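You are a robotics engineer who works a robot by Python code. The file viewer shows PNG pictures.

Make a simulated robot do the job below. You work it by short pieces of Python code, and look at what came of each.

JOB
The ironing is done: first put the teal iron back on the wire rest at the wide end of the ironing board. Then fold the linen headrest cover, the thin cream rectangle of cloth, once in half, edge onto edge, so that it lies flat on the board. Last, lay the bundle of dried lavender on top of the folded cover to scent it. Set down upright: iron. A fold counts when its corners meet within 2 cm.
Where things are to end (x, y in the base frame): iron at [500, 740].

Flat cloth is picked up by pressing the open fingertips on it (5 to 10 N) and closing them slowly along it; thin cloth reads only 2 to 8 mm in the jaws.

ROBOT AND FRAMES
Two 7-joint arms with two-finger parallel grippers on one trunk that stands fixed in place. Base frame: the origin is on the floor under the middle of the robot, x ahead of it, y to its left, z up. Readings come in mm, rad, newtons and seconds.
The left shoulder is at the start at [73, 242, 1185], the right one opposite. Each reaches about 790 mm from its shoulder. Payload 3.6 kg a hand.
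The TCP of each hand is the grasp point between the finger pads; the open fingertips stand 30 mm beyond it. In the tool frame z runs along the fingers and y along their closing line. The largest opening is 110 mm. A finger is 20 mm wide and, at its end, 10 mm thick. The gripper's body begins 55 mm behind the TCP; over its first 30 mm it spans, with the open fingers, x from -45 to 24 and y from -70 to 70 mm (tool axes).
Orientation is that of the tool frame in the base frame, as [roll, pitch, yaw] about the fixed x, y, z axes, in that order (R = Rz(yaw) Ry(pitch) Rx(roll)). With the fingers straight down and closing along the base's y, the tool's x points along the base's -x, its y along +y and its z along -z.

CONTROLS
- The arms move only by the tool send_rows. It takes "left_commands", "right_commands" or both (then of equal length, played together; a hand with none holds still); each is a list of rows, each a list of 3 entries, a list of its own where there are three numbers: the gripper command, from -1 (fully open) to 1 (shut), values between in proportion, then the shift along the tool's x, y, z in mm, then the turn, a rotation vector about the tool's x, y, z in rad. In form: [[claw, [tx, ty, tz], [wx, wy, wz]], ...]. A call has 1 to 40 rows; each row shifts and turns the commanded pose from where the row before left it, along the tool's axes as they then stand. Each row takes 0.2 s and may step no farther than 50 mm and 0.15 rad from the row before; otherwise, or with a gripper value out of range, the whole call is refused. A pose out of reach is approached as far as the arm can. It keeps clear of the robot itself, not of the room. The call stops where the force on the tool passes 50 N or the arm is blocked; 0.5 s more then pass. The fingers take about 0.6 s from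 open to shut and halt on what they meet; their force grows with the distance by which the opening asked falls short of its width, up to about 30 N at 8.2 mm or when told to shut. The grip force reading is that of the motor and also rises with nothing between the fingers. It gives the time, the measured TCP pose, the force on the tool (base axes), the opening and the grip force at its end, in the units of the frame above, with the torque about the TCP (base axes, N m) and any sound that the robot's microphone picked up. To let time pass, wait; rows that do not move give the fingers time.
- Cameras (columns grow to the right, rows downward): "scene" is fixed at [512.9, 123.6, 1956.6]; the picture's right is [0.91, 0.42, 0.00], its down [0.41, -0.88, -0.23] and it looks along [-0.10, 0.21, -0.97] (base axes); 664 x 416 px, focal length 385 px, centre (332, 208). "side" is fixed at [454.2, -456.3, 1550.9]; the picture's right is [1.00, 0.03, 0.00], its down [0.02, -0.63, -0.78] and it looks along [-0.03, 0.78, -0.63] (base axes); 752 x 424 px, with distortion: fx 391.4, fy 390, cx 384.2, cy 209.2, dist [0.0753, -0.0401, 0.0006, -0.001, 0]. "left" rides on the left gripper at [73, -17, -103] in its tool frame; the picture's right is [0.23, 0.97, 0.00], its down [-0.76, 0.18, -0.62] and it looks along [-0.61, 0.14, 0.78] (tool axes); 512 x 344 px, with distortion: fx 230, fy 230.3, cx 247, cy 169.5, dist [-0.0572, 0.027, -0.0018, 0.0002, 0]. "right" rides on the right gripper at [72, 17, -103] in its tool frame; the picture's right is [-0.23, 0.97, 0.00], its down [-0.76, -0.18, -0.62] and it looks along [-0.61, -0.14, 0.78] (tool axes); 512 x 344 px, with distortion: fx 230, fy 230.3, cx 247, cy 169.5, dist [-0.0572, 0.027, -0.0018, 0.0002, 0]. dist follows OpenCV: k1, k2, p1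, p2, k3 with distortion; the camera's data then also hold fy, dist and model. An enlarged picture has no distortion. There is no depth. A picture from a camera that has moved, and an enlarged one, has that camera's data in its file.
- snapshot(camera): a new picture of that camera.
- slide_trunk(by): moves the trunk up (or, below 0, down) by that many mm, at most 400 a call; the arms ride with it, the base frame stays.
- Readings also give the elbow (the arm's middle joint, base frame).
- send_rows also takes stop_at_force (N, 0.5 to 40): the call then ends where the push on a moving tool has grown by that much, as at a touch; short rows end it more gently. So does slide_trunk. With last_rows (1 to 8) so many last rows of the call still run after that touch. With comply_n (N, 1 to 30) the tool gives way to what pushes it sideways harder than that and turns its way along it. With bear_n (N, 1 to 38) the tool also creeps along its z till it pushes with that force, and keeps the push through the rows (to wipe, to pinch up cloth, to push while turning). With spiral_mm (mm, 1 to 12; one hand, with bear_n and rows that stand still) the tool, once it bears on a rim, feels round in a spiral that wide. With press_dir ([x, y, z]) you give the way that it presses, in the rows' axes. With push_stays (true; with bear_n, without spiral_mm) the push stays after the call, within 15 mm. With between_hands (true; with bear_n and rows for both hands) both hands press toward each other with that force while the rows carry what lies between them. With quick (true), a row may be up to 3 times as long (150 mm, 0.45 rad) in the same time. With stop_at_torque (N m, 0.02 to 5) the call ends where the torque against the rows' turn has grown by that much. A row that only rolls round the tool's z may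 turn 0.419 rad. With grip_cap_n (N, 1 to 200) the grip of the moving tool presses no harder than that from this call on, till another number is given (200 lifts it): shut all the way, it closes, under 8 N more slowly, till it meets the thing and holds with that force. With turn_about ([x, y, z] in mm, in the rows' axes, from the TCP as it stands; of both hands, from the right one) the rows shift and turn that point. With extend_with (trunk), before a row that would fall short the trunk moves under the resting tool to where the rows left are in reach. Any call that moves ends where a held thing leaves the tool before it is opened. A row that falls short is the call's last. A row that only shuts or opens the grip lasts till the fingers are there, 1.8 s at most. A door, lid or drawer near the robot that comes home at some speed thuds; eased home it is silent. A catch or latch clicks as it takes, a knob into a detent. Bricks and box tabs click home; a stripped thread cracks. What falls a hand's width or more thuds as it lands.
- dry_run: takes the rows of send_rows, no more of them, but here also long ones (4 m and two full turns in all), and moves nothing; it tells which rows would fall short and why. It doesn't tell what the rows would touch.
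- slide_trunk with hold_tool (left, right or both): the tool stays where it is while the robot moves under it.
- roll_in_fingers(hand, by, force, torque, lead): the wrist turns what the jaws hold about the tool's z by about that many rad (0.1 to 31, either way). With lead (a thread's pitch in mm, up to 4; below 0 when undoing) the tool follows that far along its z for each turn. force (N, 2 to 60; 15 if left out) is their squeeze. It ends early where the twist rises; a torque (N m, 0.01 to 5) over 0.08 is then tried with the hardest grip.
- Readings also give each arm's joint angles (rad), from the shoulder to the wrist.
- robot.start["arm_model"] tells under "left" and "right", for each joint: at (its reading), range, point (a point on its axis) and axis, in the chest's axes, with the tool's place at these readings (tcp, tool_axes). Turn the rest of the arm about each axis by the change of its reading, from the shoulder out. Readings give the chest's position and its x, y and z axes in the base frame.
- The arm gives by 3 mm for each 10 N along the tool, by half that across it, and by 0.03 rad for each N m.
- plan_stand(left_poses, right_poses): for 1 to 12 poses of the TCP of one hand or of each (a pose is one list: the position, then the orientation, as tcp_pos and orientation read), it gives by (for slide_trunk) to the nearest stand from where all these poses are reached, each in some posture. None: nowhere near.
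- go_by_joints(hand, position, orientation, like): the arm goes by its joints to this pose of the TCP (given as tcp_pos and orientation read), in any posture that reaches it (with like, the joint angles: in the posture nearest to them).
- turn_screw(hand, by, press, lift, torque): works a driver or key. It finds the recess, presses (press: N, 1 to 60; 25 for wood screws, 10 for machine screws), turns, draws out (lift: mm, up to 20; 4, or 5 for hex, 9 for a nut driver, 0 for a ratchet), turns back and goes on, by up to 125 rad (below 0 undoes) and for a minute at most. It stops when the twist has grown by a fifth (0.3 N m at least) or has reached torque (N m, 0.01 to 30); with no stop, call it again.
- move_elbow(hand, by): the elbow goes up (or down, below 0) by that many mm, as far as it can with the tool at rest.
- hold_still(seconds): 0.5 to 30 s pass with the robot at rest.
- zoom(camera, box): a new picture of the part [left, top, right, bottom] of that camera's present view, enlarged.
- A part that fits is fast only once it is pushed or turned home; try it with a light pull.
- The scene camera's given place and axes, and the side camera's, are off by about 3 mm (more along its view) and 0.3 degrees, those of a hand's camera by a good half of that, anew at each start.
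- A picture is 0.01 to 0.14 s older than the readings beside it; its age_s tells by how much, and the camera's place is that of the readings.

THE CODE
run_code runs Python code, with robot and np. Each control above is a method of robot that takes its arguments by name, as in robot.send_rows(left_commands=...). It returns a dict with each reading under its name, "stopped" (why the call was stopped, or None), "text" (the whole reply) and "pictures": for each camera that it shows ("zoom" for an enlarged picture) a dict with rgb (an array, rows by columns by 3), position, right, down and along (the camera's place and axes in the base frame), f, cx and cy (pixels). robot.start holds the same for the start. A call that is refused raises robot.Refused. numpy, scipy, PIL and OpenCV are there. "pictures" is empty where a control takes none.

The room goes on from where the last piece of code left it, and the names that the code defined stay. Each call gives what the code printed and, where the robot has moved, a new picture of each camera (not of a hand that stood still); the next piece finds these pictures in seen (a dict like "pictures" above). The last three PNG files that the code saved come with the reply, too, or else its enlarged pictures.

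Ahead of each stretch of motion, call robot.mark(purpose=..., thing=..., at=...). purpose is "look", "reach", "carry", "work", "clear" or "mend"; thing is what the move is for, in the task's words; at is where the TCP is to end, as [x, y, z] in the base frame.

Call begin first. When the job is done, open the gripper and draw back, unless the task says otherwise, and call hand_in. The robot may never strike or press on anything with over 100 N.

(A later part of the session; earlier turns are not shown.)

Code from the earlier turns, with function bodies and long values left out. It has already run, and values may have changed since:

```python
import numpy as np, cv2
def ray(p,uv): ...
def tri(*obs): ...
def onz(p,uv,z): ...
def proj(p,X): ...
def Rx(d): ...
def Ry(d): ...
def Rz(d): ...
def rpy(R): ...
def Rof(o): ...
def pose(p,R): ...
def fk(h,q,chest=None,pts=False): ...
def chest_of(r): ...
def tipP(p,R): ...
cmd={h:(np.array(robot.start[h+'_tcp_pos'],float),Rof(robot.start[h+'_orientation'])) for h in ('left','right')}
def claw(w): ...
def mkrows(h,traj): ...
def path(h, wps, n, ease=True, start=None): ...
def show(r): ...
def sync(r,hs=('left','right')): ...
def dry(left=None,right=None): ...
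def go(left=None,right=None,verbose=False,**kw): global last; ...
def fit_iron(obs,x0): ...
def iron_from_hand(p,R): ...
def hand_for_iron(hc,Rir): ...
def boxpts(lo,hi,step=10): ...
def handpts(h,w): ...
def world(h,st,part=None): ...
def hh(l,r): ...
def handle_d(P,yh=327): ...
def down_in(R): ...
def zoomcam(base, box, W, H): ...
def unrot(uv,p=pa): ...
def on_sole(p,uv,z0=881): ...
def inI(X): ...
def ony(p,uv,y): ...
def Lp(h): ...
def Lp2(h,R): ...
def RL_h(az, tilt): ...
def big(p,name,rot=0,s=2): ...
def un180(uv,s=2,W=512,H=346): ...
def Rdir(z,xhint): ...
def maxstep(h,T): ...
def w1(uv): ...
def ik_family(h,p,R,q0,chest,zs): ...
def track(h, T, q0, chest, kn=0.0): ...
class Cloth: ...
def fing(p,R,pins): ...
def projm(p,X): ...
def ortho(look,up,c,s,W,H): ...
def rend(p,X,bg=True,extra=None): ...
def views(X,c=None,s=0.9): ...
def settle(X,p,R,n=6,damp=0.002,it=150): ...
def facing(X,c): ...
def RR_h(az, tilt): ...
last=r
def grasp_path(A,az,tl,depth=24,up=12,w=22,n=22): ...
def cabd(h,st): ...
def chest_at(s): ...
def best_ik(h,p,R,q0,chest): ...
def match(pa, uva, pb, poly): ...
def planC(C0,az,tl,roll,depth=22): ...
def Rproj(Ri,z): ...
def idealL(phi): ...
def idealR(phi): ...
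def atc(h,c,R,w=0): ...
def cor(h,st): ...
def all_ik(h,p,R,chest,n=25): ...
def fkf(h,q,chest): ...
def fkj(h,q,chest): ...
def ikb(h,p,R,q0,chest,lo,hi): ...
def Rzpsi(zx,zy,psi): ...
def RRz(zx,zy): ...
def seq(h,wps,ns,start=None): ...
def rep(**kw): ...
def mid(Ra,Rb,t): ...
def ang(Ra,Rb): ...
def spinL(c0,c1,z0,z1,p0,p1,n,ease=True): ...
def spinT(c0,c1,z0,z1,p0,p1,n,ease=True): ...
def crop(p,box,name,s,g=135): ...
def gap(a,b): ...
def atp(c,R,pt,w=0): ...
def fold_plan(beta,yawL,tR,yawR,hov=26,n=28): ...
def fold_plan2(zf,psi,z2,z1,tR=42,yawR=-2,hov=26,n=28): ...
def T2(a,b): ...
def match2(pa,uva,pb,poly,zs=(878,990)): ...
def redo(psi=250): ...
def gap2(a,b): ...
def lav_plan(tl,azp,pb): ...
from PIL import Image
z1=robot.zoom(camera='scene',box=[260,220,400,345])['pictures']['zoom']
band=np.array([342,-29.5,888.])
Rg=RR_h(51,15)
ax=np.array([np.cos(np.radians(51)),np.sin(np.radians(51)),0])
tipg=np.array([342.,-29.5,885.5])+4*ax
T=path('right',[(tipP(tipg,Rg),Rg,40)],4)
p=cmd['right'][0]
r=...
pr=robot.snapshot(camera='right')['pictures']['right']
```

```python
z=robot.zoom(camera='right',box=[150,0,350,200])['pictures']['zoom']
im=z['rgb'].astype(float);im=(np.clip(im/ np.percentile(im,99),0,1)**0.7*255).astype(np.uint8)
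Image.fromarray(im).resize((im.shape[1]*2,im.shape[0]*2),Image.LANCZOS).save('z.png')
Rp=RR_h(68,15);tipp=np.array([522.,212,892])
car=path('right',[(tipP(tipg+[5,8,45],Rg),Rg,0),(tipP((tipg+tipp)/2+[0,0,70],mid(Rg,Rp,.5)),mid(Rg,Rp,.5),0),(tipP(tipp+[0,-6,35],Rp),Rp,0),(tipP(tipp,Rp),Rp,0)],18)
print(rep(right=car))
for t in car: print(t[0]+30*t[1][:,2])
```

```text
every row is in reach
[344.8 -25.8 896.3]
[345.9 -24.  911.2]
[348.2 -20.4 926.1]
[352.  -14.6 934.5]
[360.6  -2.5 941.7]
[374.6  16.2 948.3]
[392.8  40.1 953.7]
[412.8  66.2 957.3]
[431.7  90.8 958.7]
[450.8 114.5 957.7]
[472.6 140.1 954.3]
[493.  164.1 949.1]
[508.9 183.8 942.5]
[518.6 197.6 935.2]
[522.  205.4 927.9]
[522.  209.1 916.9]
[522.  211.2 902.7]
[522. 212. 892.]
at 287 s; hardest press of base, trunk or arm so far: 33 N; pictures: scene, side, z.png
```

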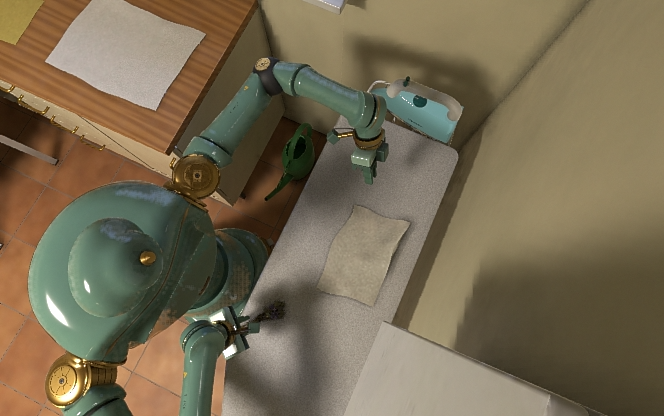

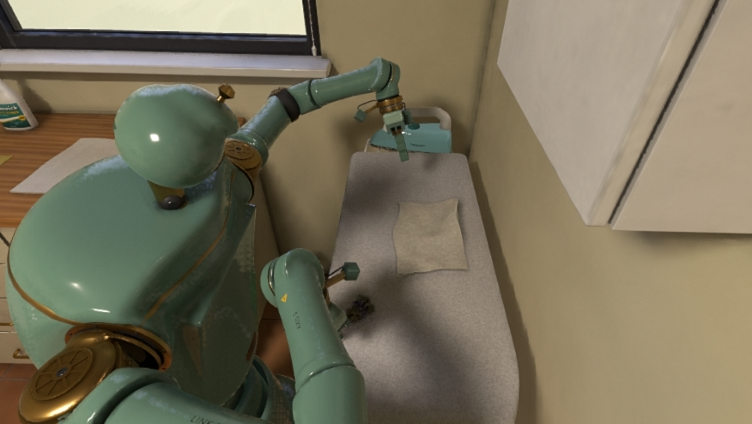

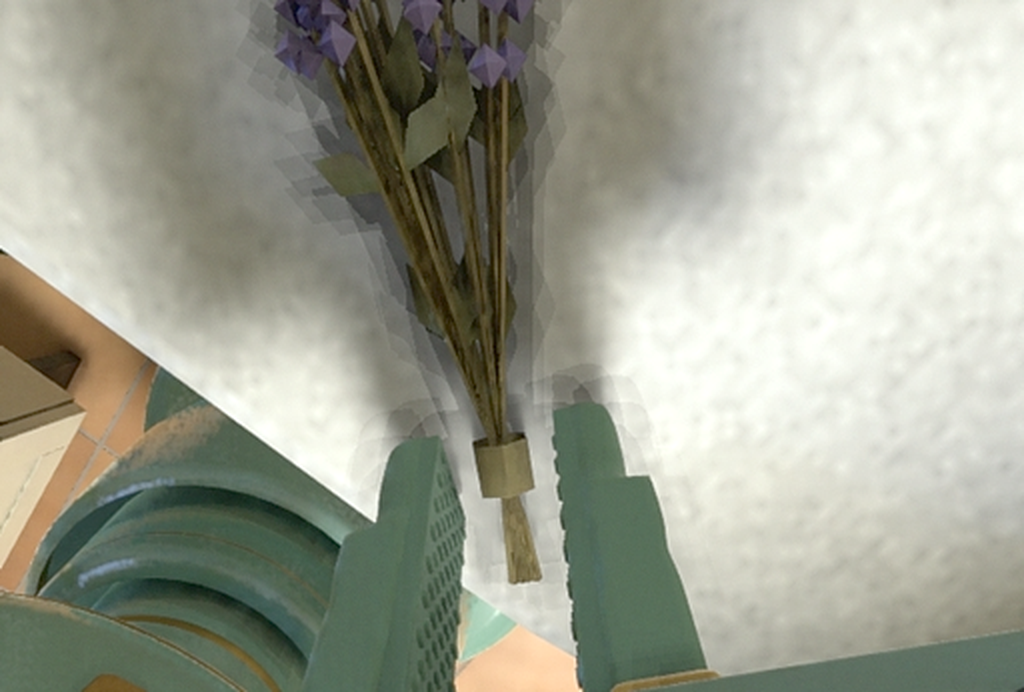

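```python
robot.mark(purpose='carry',thing='bundle of dried lavender',at=[float(v) for v in tipP(tipp,Rp)])
r=go(right=car[:5])
pr2=robot.snapshot(camera='right')['pictures']['right']
big(pr2,'r.png')
z2=robot.zoom(camera='side',box=[310,220,450,340])['pictures']['zoom']
Image.fromarray(z2['rgb']).save('d.png')
```

```text
stopped: None t 288.3
left [473.1, 452.4, 1017.5] [-2.778, 0.272, -3.043] F [0.6, 0.5, -0.3] T [0.01, 0.0, -0.01] open 15.9 grip 0.1 elbow [147.7, 552.1, 1090.7] q [1.374, 1.522, -0.773, 1.765, 2.47, -1.871, 0.929]
right [355.2, -10.8, 969.6] [3.136, -0.269, 0.923] F [-0.3, 0.4, 0.8] T [-0.04, 0.02, 0.0] open 20.1 grip 7.6 elbow [399.4, -327.6, 1164.6] q [2.079, 0.377, -1.527, 2.313, -2.028, 1.648, 0.545]
chest [89.2, 0.3, 1090.9] [[0.969, 0.0, -0.2472], [0.0, 1.0, -0.0001], [0.2472, 0.0001, 0.969]] [-204.0, 559.0]
at 288 s; hardest press of base, trunk or arm so far: 33 N; pictures: scene, right, side, r.png, d.png
```

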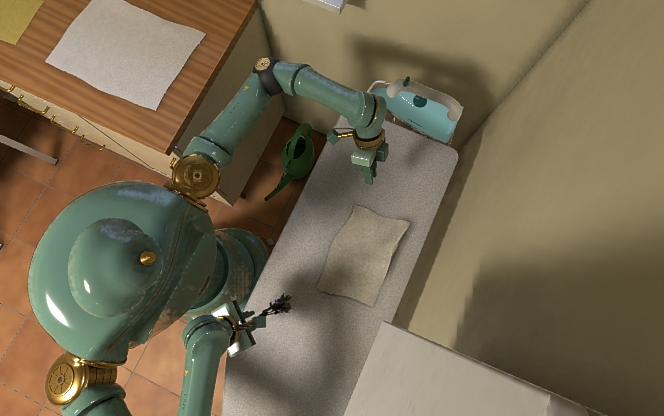

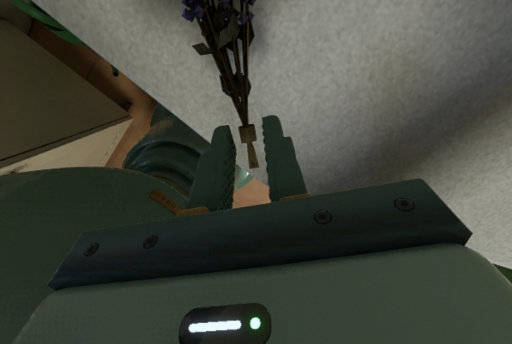

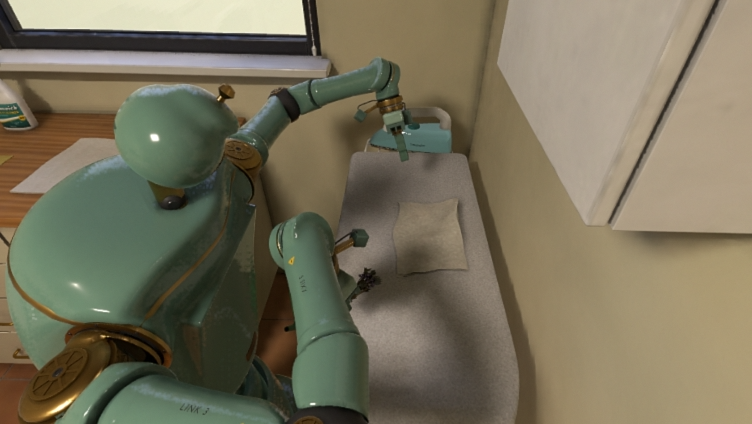

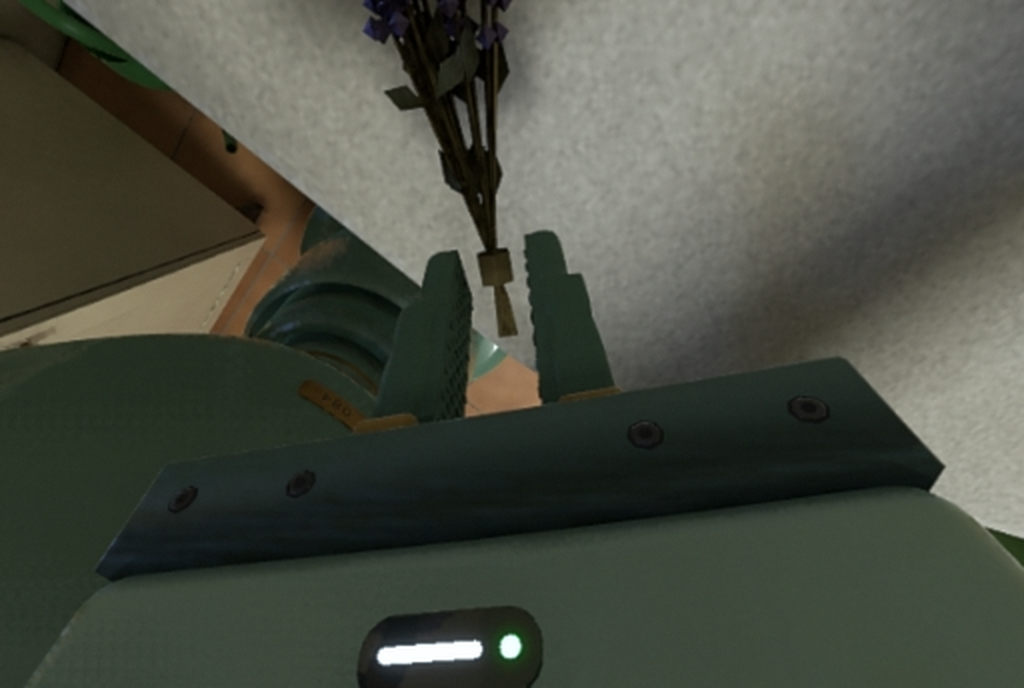

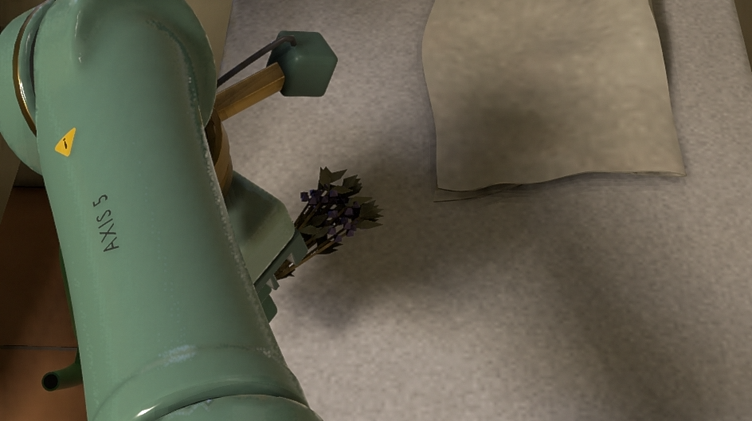

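```python
r=go(right=car[5:17])
if not r['stopped']:
    T=path('right',[(tipP(tipp,Rp),Rp,0)],3)
    r=go(right=T,stop_at_force=2.5)
pr3=robot.snapshot(camera='right')['pictures']['right']
big(pr3,'r.png')
z2=robot.zoom(camera='side',box=[355,180,505,290])['pictures']['zoom']
Image.fromarray(z2['rgb']).save('d.png')
z1=robot.zoom(camera='scene',box=[290,190,450,335])['pictures']['zoom']
Image.fromarray(z1['rgb']).save('s.png')
print(np.array(r['right_tcp_pos'])+30*Rof(r['right_orientation'])[:,2])
```

```text
stopped: None t 291.0
left [473.2, 452.7, 1017.3] [-2.778, 0.272, -3.043] F [-0.3, -0.4, -0.4] T [-0.01, 0.05, 0.01] open 15.9 grip 0.0 elbow [147.7, 552.1, 1090.7] q [1.374, 1.522, -0.773, 1.765, 2.47, -1.871, 0.929]
right [517.9, 201.7, 932.3] [-3.14, -0.264, 1.184] F [-0.7, 0.2, 0.2] T [-0.01, 0.05, -0.03] open 20.1 grip 8.3 elbow [393.3, -113.4, 1118.2] q [1.948, -0.332, -1.656, 0.965, -1.868, 1.511, -0.332]
chest [89.3, 0.6, 1090.9] [[0.9689, -0.0001, -0.2473], [0.0, 1.0, -0.0003], [0.2473, 0.0003, 0.9689]] [-204.0, 559.0]
stopped: None t 292.1
left [473.3, 452.6, 1017.3] [-2.778, 0.272, -3.043] F [-0.9, 0.1, 0.3] T [-0.02, -0.03, 0.0] open 15.9 grip 0.0 elbow [147.7, 552.1, 1090.7] q [1.374, 1.522, -0.773, 1.765, 2.47, -1.871, 0.929]
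right [519.9, 203.5, 921.8] [-3.141, -0.264, 1.184] F [-0.3, -0.3, 1.0] T [-0.01, -0.01, -0.01] open 20.1 grip 8.0 elbow [391.2, -112.5, 1114.9] q [1.929, -0.335, -1.665, 0.963, -1.874, 1.496, -0.325]
chest [89.3, 0.5, 1090.9] [[0.9689, -0.0001, -0.2473], [0.0, 1.0, -0.0003], [0.2473, 0.0002, 0.9689]] [-204.0, 559.0]
[522.8 210.8 892.8]
at 292 s; hardest press of base, trunk or arm so far: 33 N; pictures: scene, right, side, r.png, d.png, s.png
```

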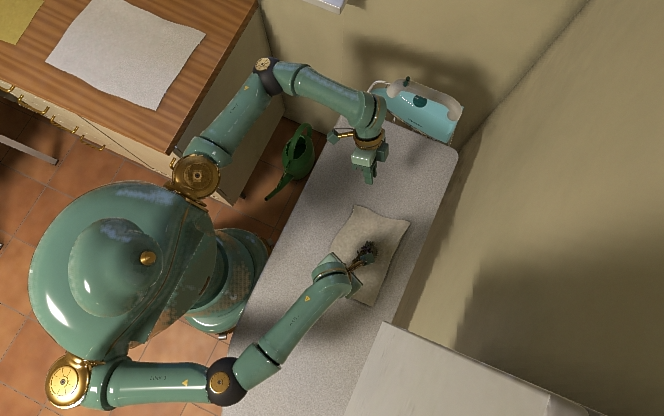

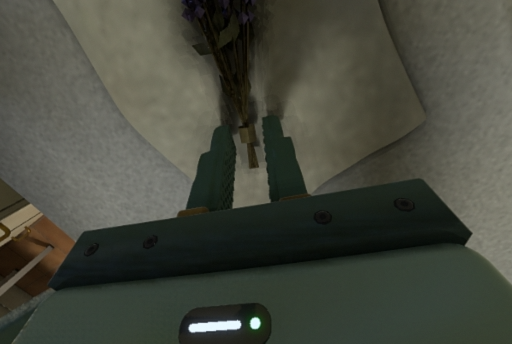

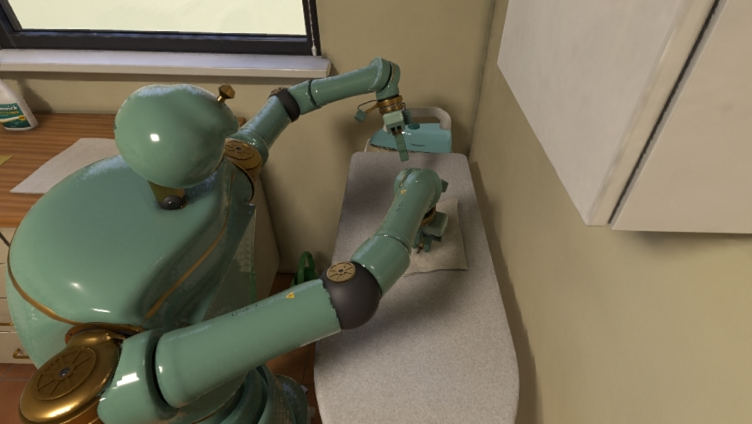

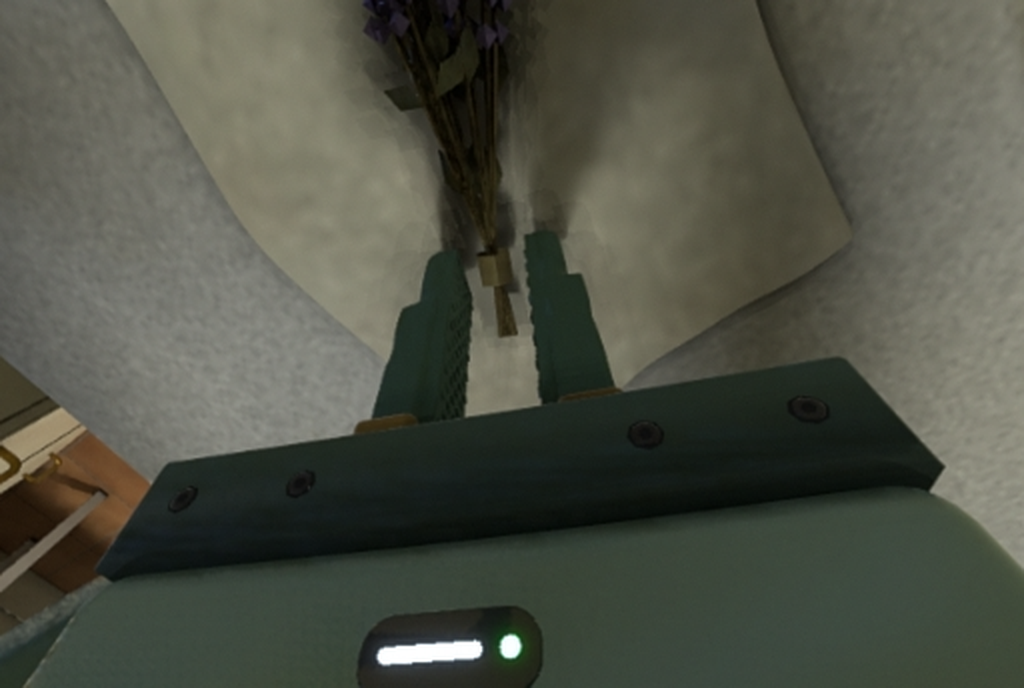

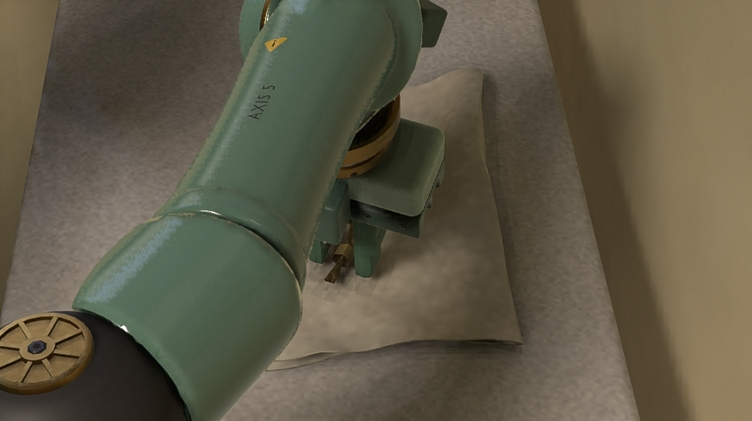

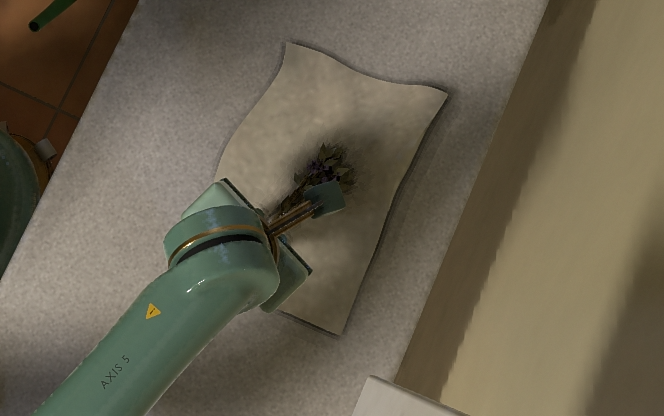

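```python
p0=cmd['right'][0].copy()
Re=RR_h(58,15)
pe=np.array([420.,20,1040])
Tr=path('right',[(p0+[0,-3,45],Rp,44),(p0+[-25,-50,95],mid(Rp,Re,.3),60),(pe,Re,70)],13,start=(p0,Rp,44))
pl,Rl=cmd['left']
Tl=path('left',[(pl+[-25,10,35],Rl,70)],13)
Tr=[(p0,Rp,32),(p0,Rp,44),(p0,Rp,44)]+Tr
Tl=[(pl,Rl,16)]*3+Tl
t=rep(left=Tl,right=Tr);print(t)
if 'every row' in t:
    robot.mark(purpose='clear',thing='bundle of dried lavender',at=[float(v) for v in pe])
    r=go(left=Tl,right=Tr)
    z2=robot.zoom(camera='side',box=[355,180,505,290])['pictures']['zoom']
    Image.fromarray(z2['rgb']).resize((z2['rgb'].shape[1]*2,z2['rgb'].shape[0]*2),Image.LANCZOS).save('d.png')
    z1=robot.zoom(camera='scene',box=[290,190,450,335])['pictures']['zoom']
    Image.fromarray(z1['rgb']).resize((z1['rgb'].shape[1]*2,z1['rgb'].shape[0]*2),Image.LANCZOS).save('s.png')
```

```text
every row is in reach
stopped: None t 296.7
left [447.9, 460.7, 1052.0] [-2.77, 0.273, -3.044] F [-0.2, 0.3, -0.2] T [-0.02, 0.01, 0.01] open 69.8 grip 0.1 elbow [132.0, 554.9, 1100.8] q [1.415, 1.578, -0.724, 1.775, 2.595, -1.993, 0.995]
right [419.2, 18.9, 1041.7] [3.14, -0.261, 1.013] F [1.3, 0.4, -0.2] T [-0.02, -0.01, 0.02] open 70.4 grip 0.0 elbow [391.8, -313.1, 1197.8] q [2.182, 0.319, -1.478, 1.957, -1.852, 1.703, 0.138]
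chest [89.4, 1.0, 1091.3] [[0.9692, -0.0001, -0.2463], [0.0, 1.0, -0.0003], [0.2463, 0.0003, 0.9692]] [-204.0, 559.0]
at 297 s; hardest press of base, trunk or arm so far: 33 N; pictures: scene, right, left, side, d.png, s.png
```

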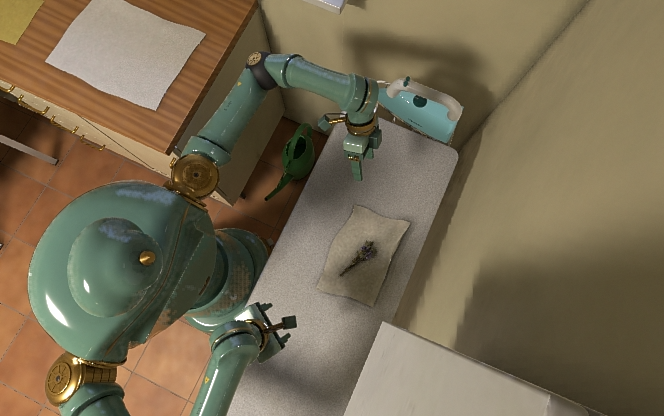

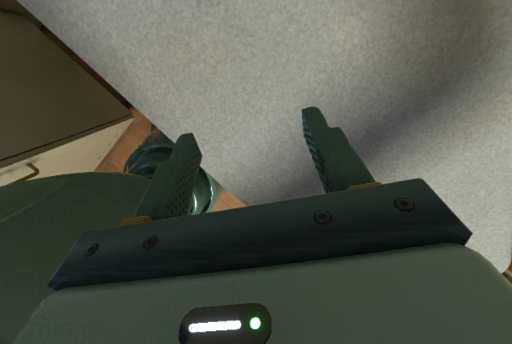

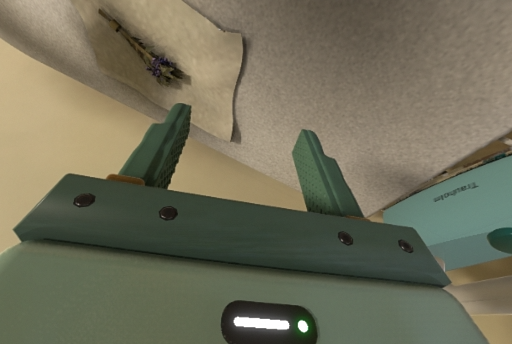

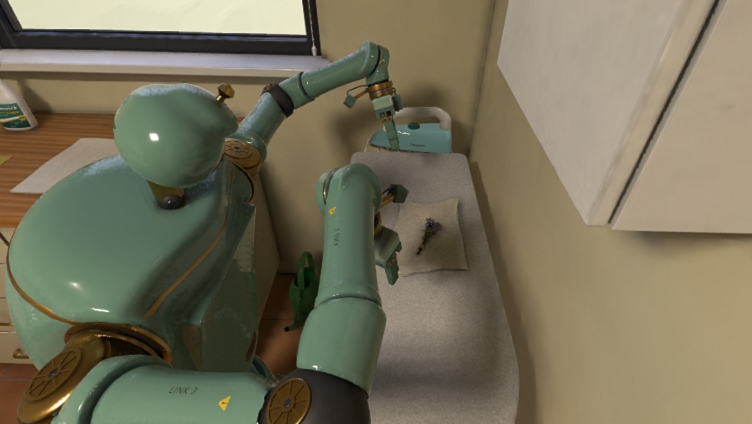

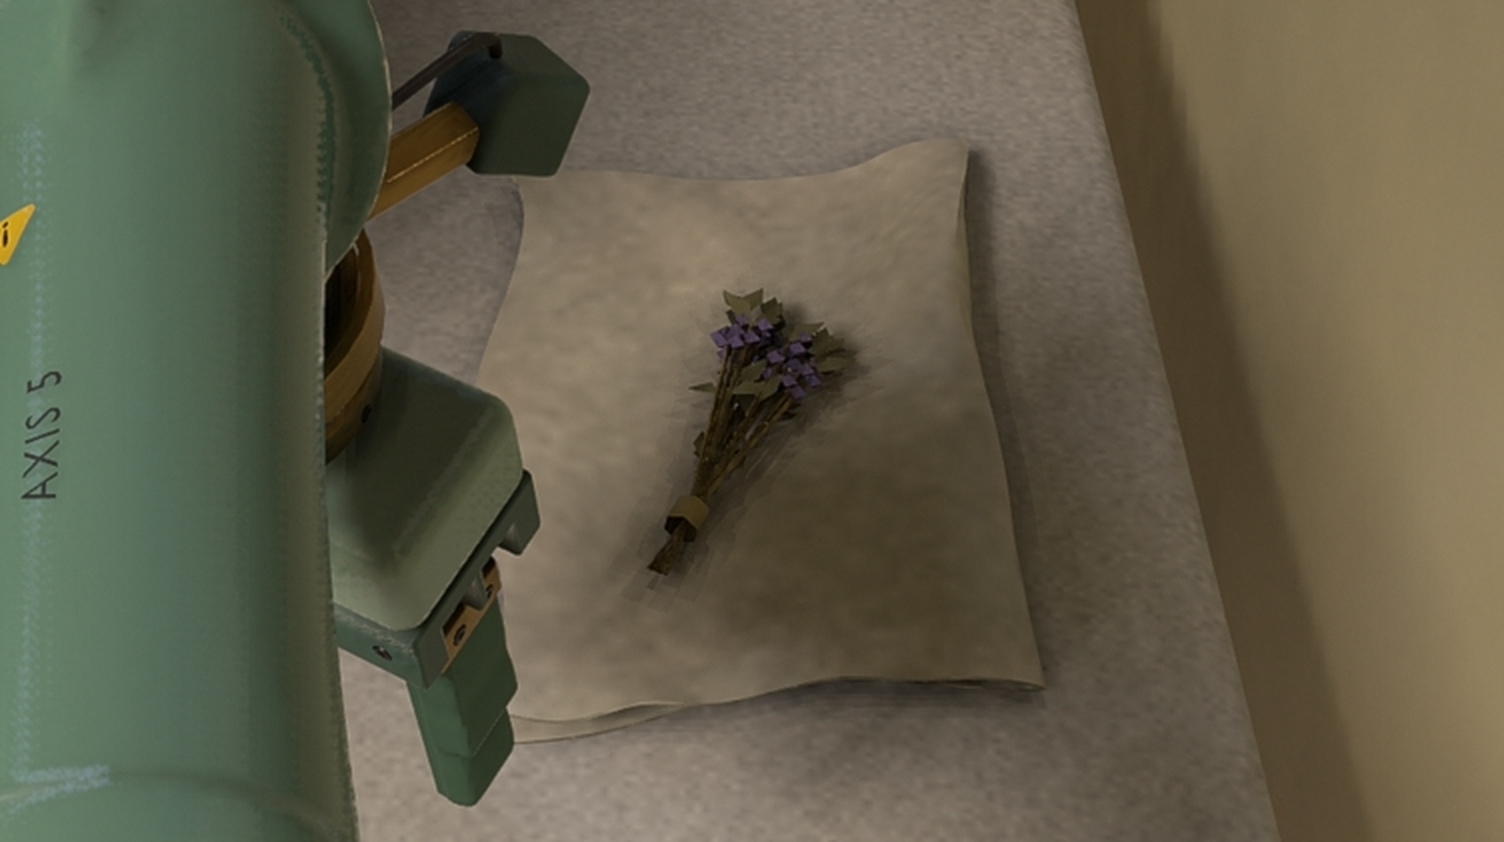

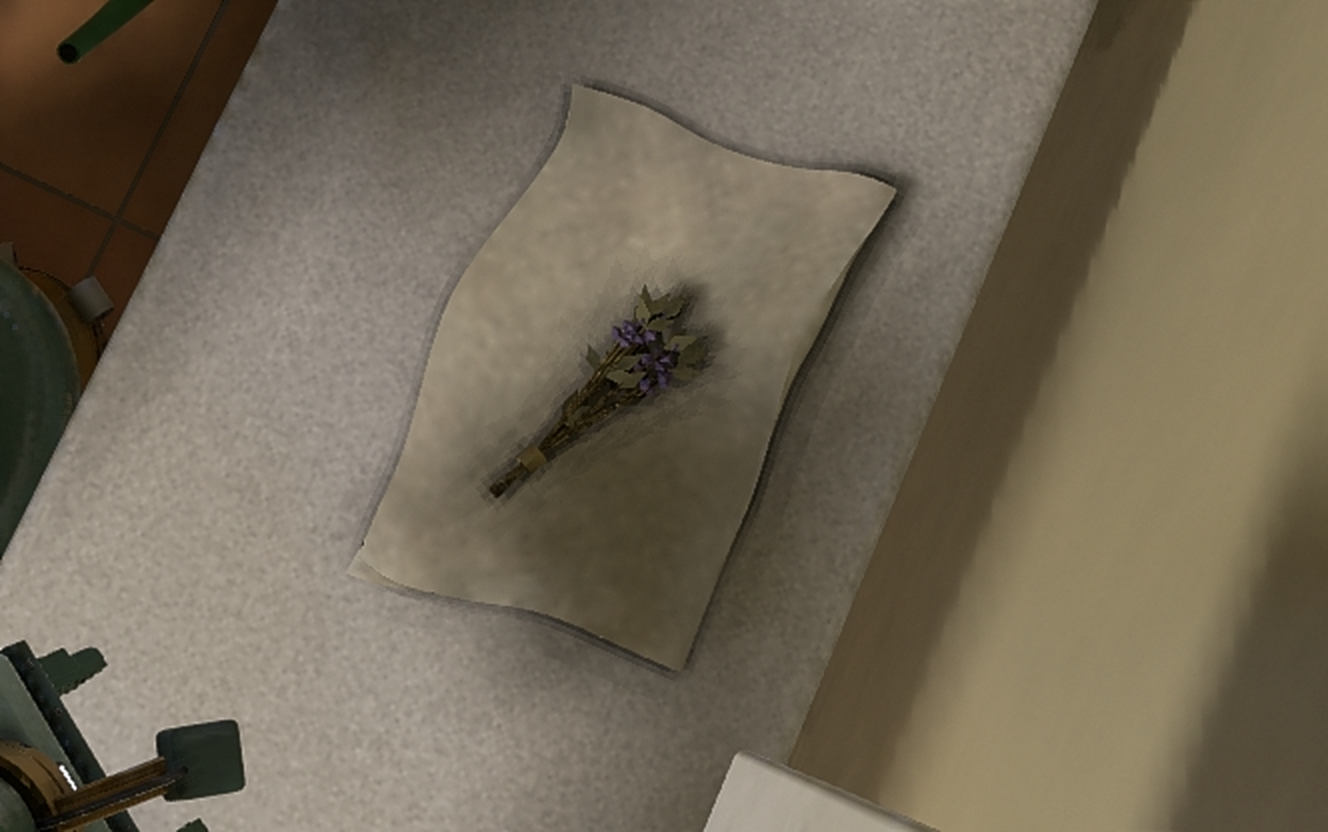

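```python
robot.hold_still(seconds=3)
def zz(cam,X,half):
    p=robot.snapshot(camera=cam)['pictures'][cam]
    u,v=proj(p,X)
    H,W=p['rgb'].shape[:2]
    b=[int(max(0,u-half*1.5)),int(max(0,v-half)),int(min(W,u+half*1.5)),int(min(H,v+half))]
    return robot.zoom(camera=cam,box=b)['pictures']['zoom']
a=zz('scene',(462,133,884),18); b=zz('left',(463,386,888),28); c=zz('scene',(499,741,940),50); d=zz('side',(499,741,930),40); e=zz('left',(540,370,888),60)
def cat(L,name,h=500):
    ims=[Image.fromarray(p['rgb']) for p in L];ims=[i.resize((int(i.width*h/i.height),h),Image.LANCZOS) for i in ims]
    o=Image.new('RGB',(sum(i.width for i in ims),h));x=0
    for i in ims:o.paste(i,(x,0));x+=i.width
    o.save(name)
cat([a,b],'c.png');cat([c,d],'i.png');big(e,'e.png')
print([p['rgb'].shape for p in (a,b,c,d,e)])
print(onz(z1,(364/2,545/2),884),onz(z1,(347/2,572/2),882),onz(z1,(573/2,84/2),891))
```

```text
[(416, 664, 3), (346, 512, 3), (416, 664, 3), (421, 752, 3), (346, 512, 3)]
[461.2 142.6 884. ] [459.1 127.8 882. ] [460.6 389.4 891. ]
at 300 s; hardest press of base, trunk or arm so far: 33 N; pictures: scene, side, c.png, i.png, e.png
```

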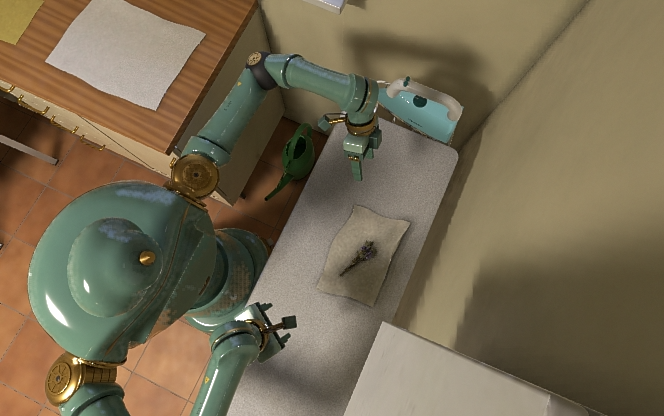

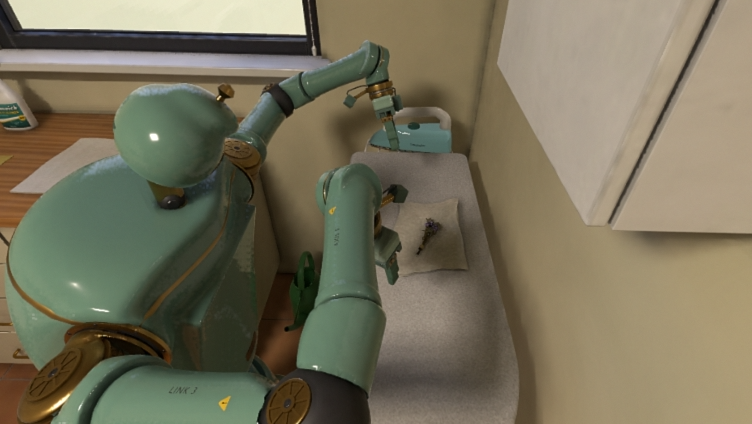

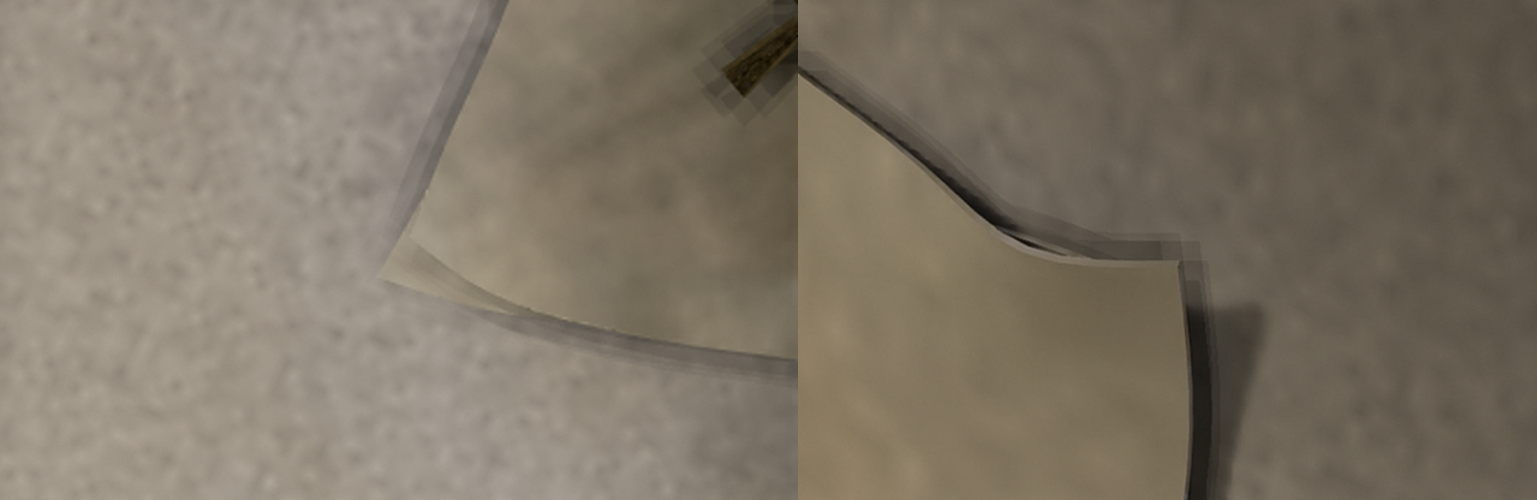

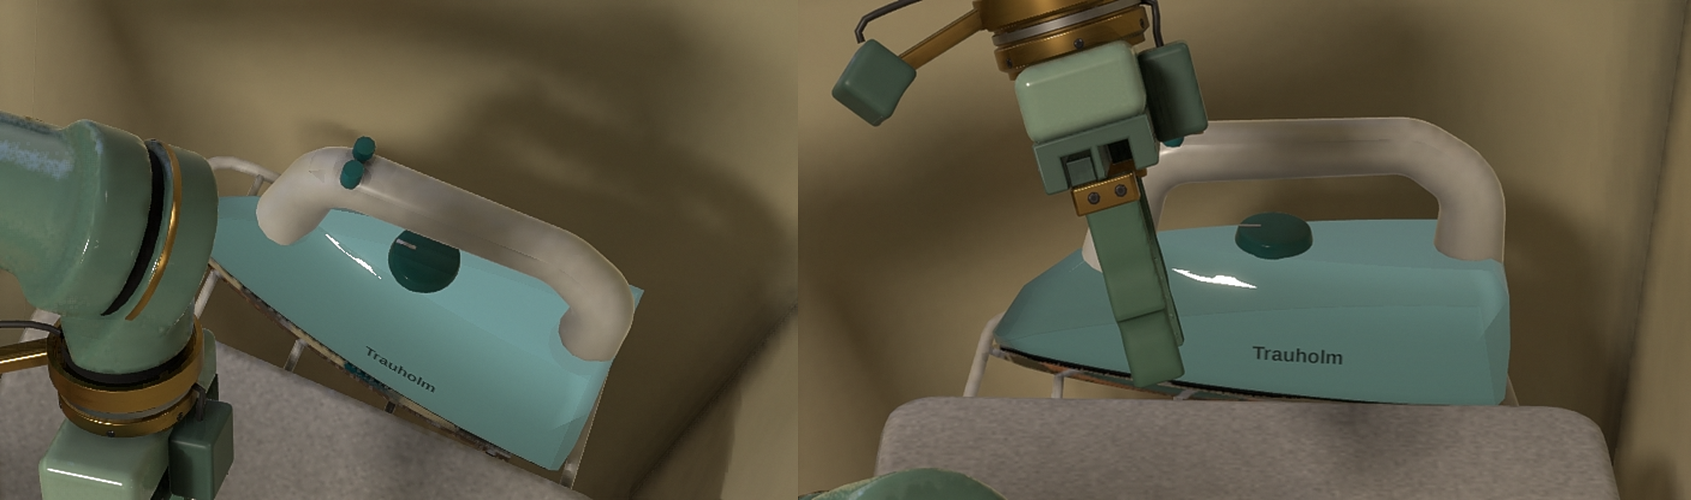

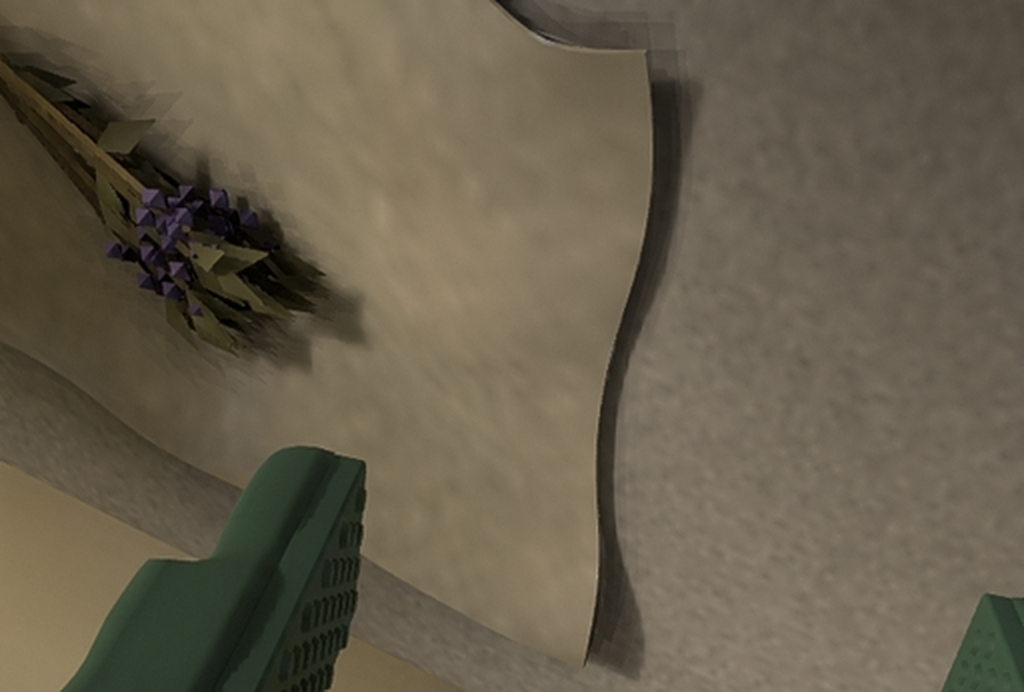

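Request:
hand_in()

```text
Handed in.
```

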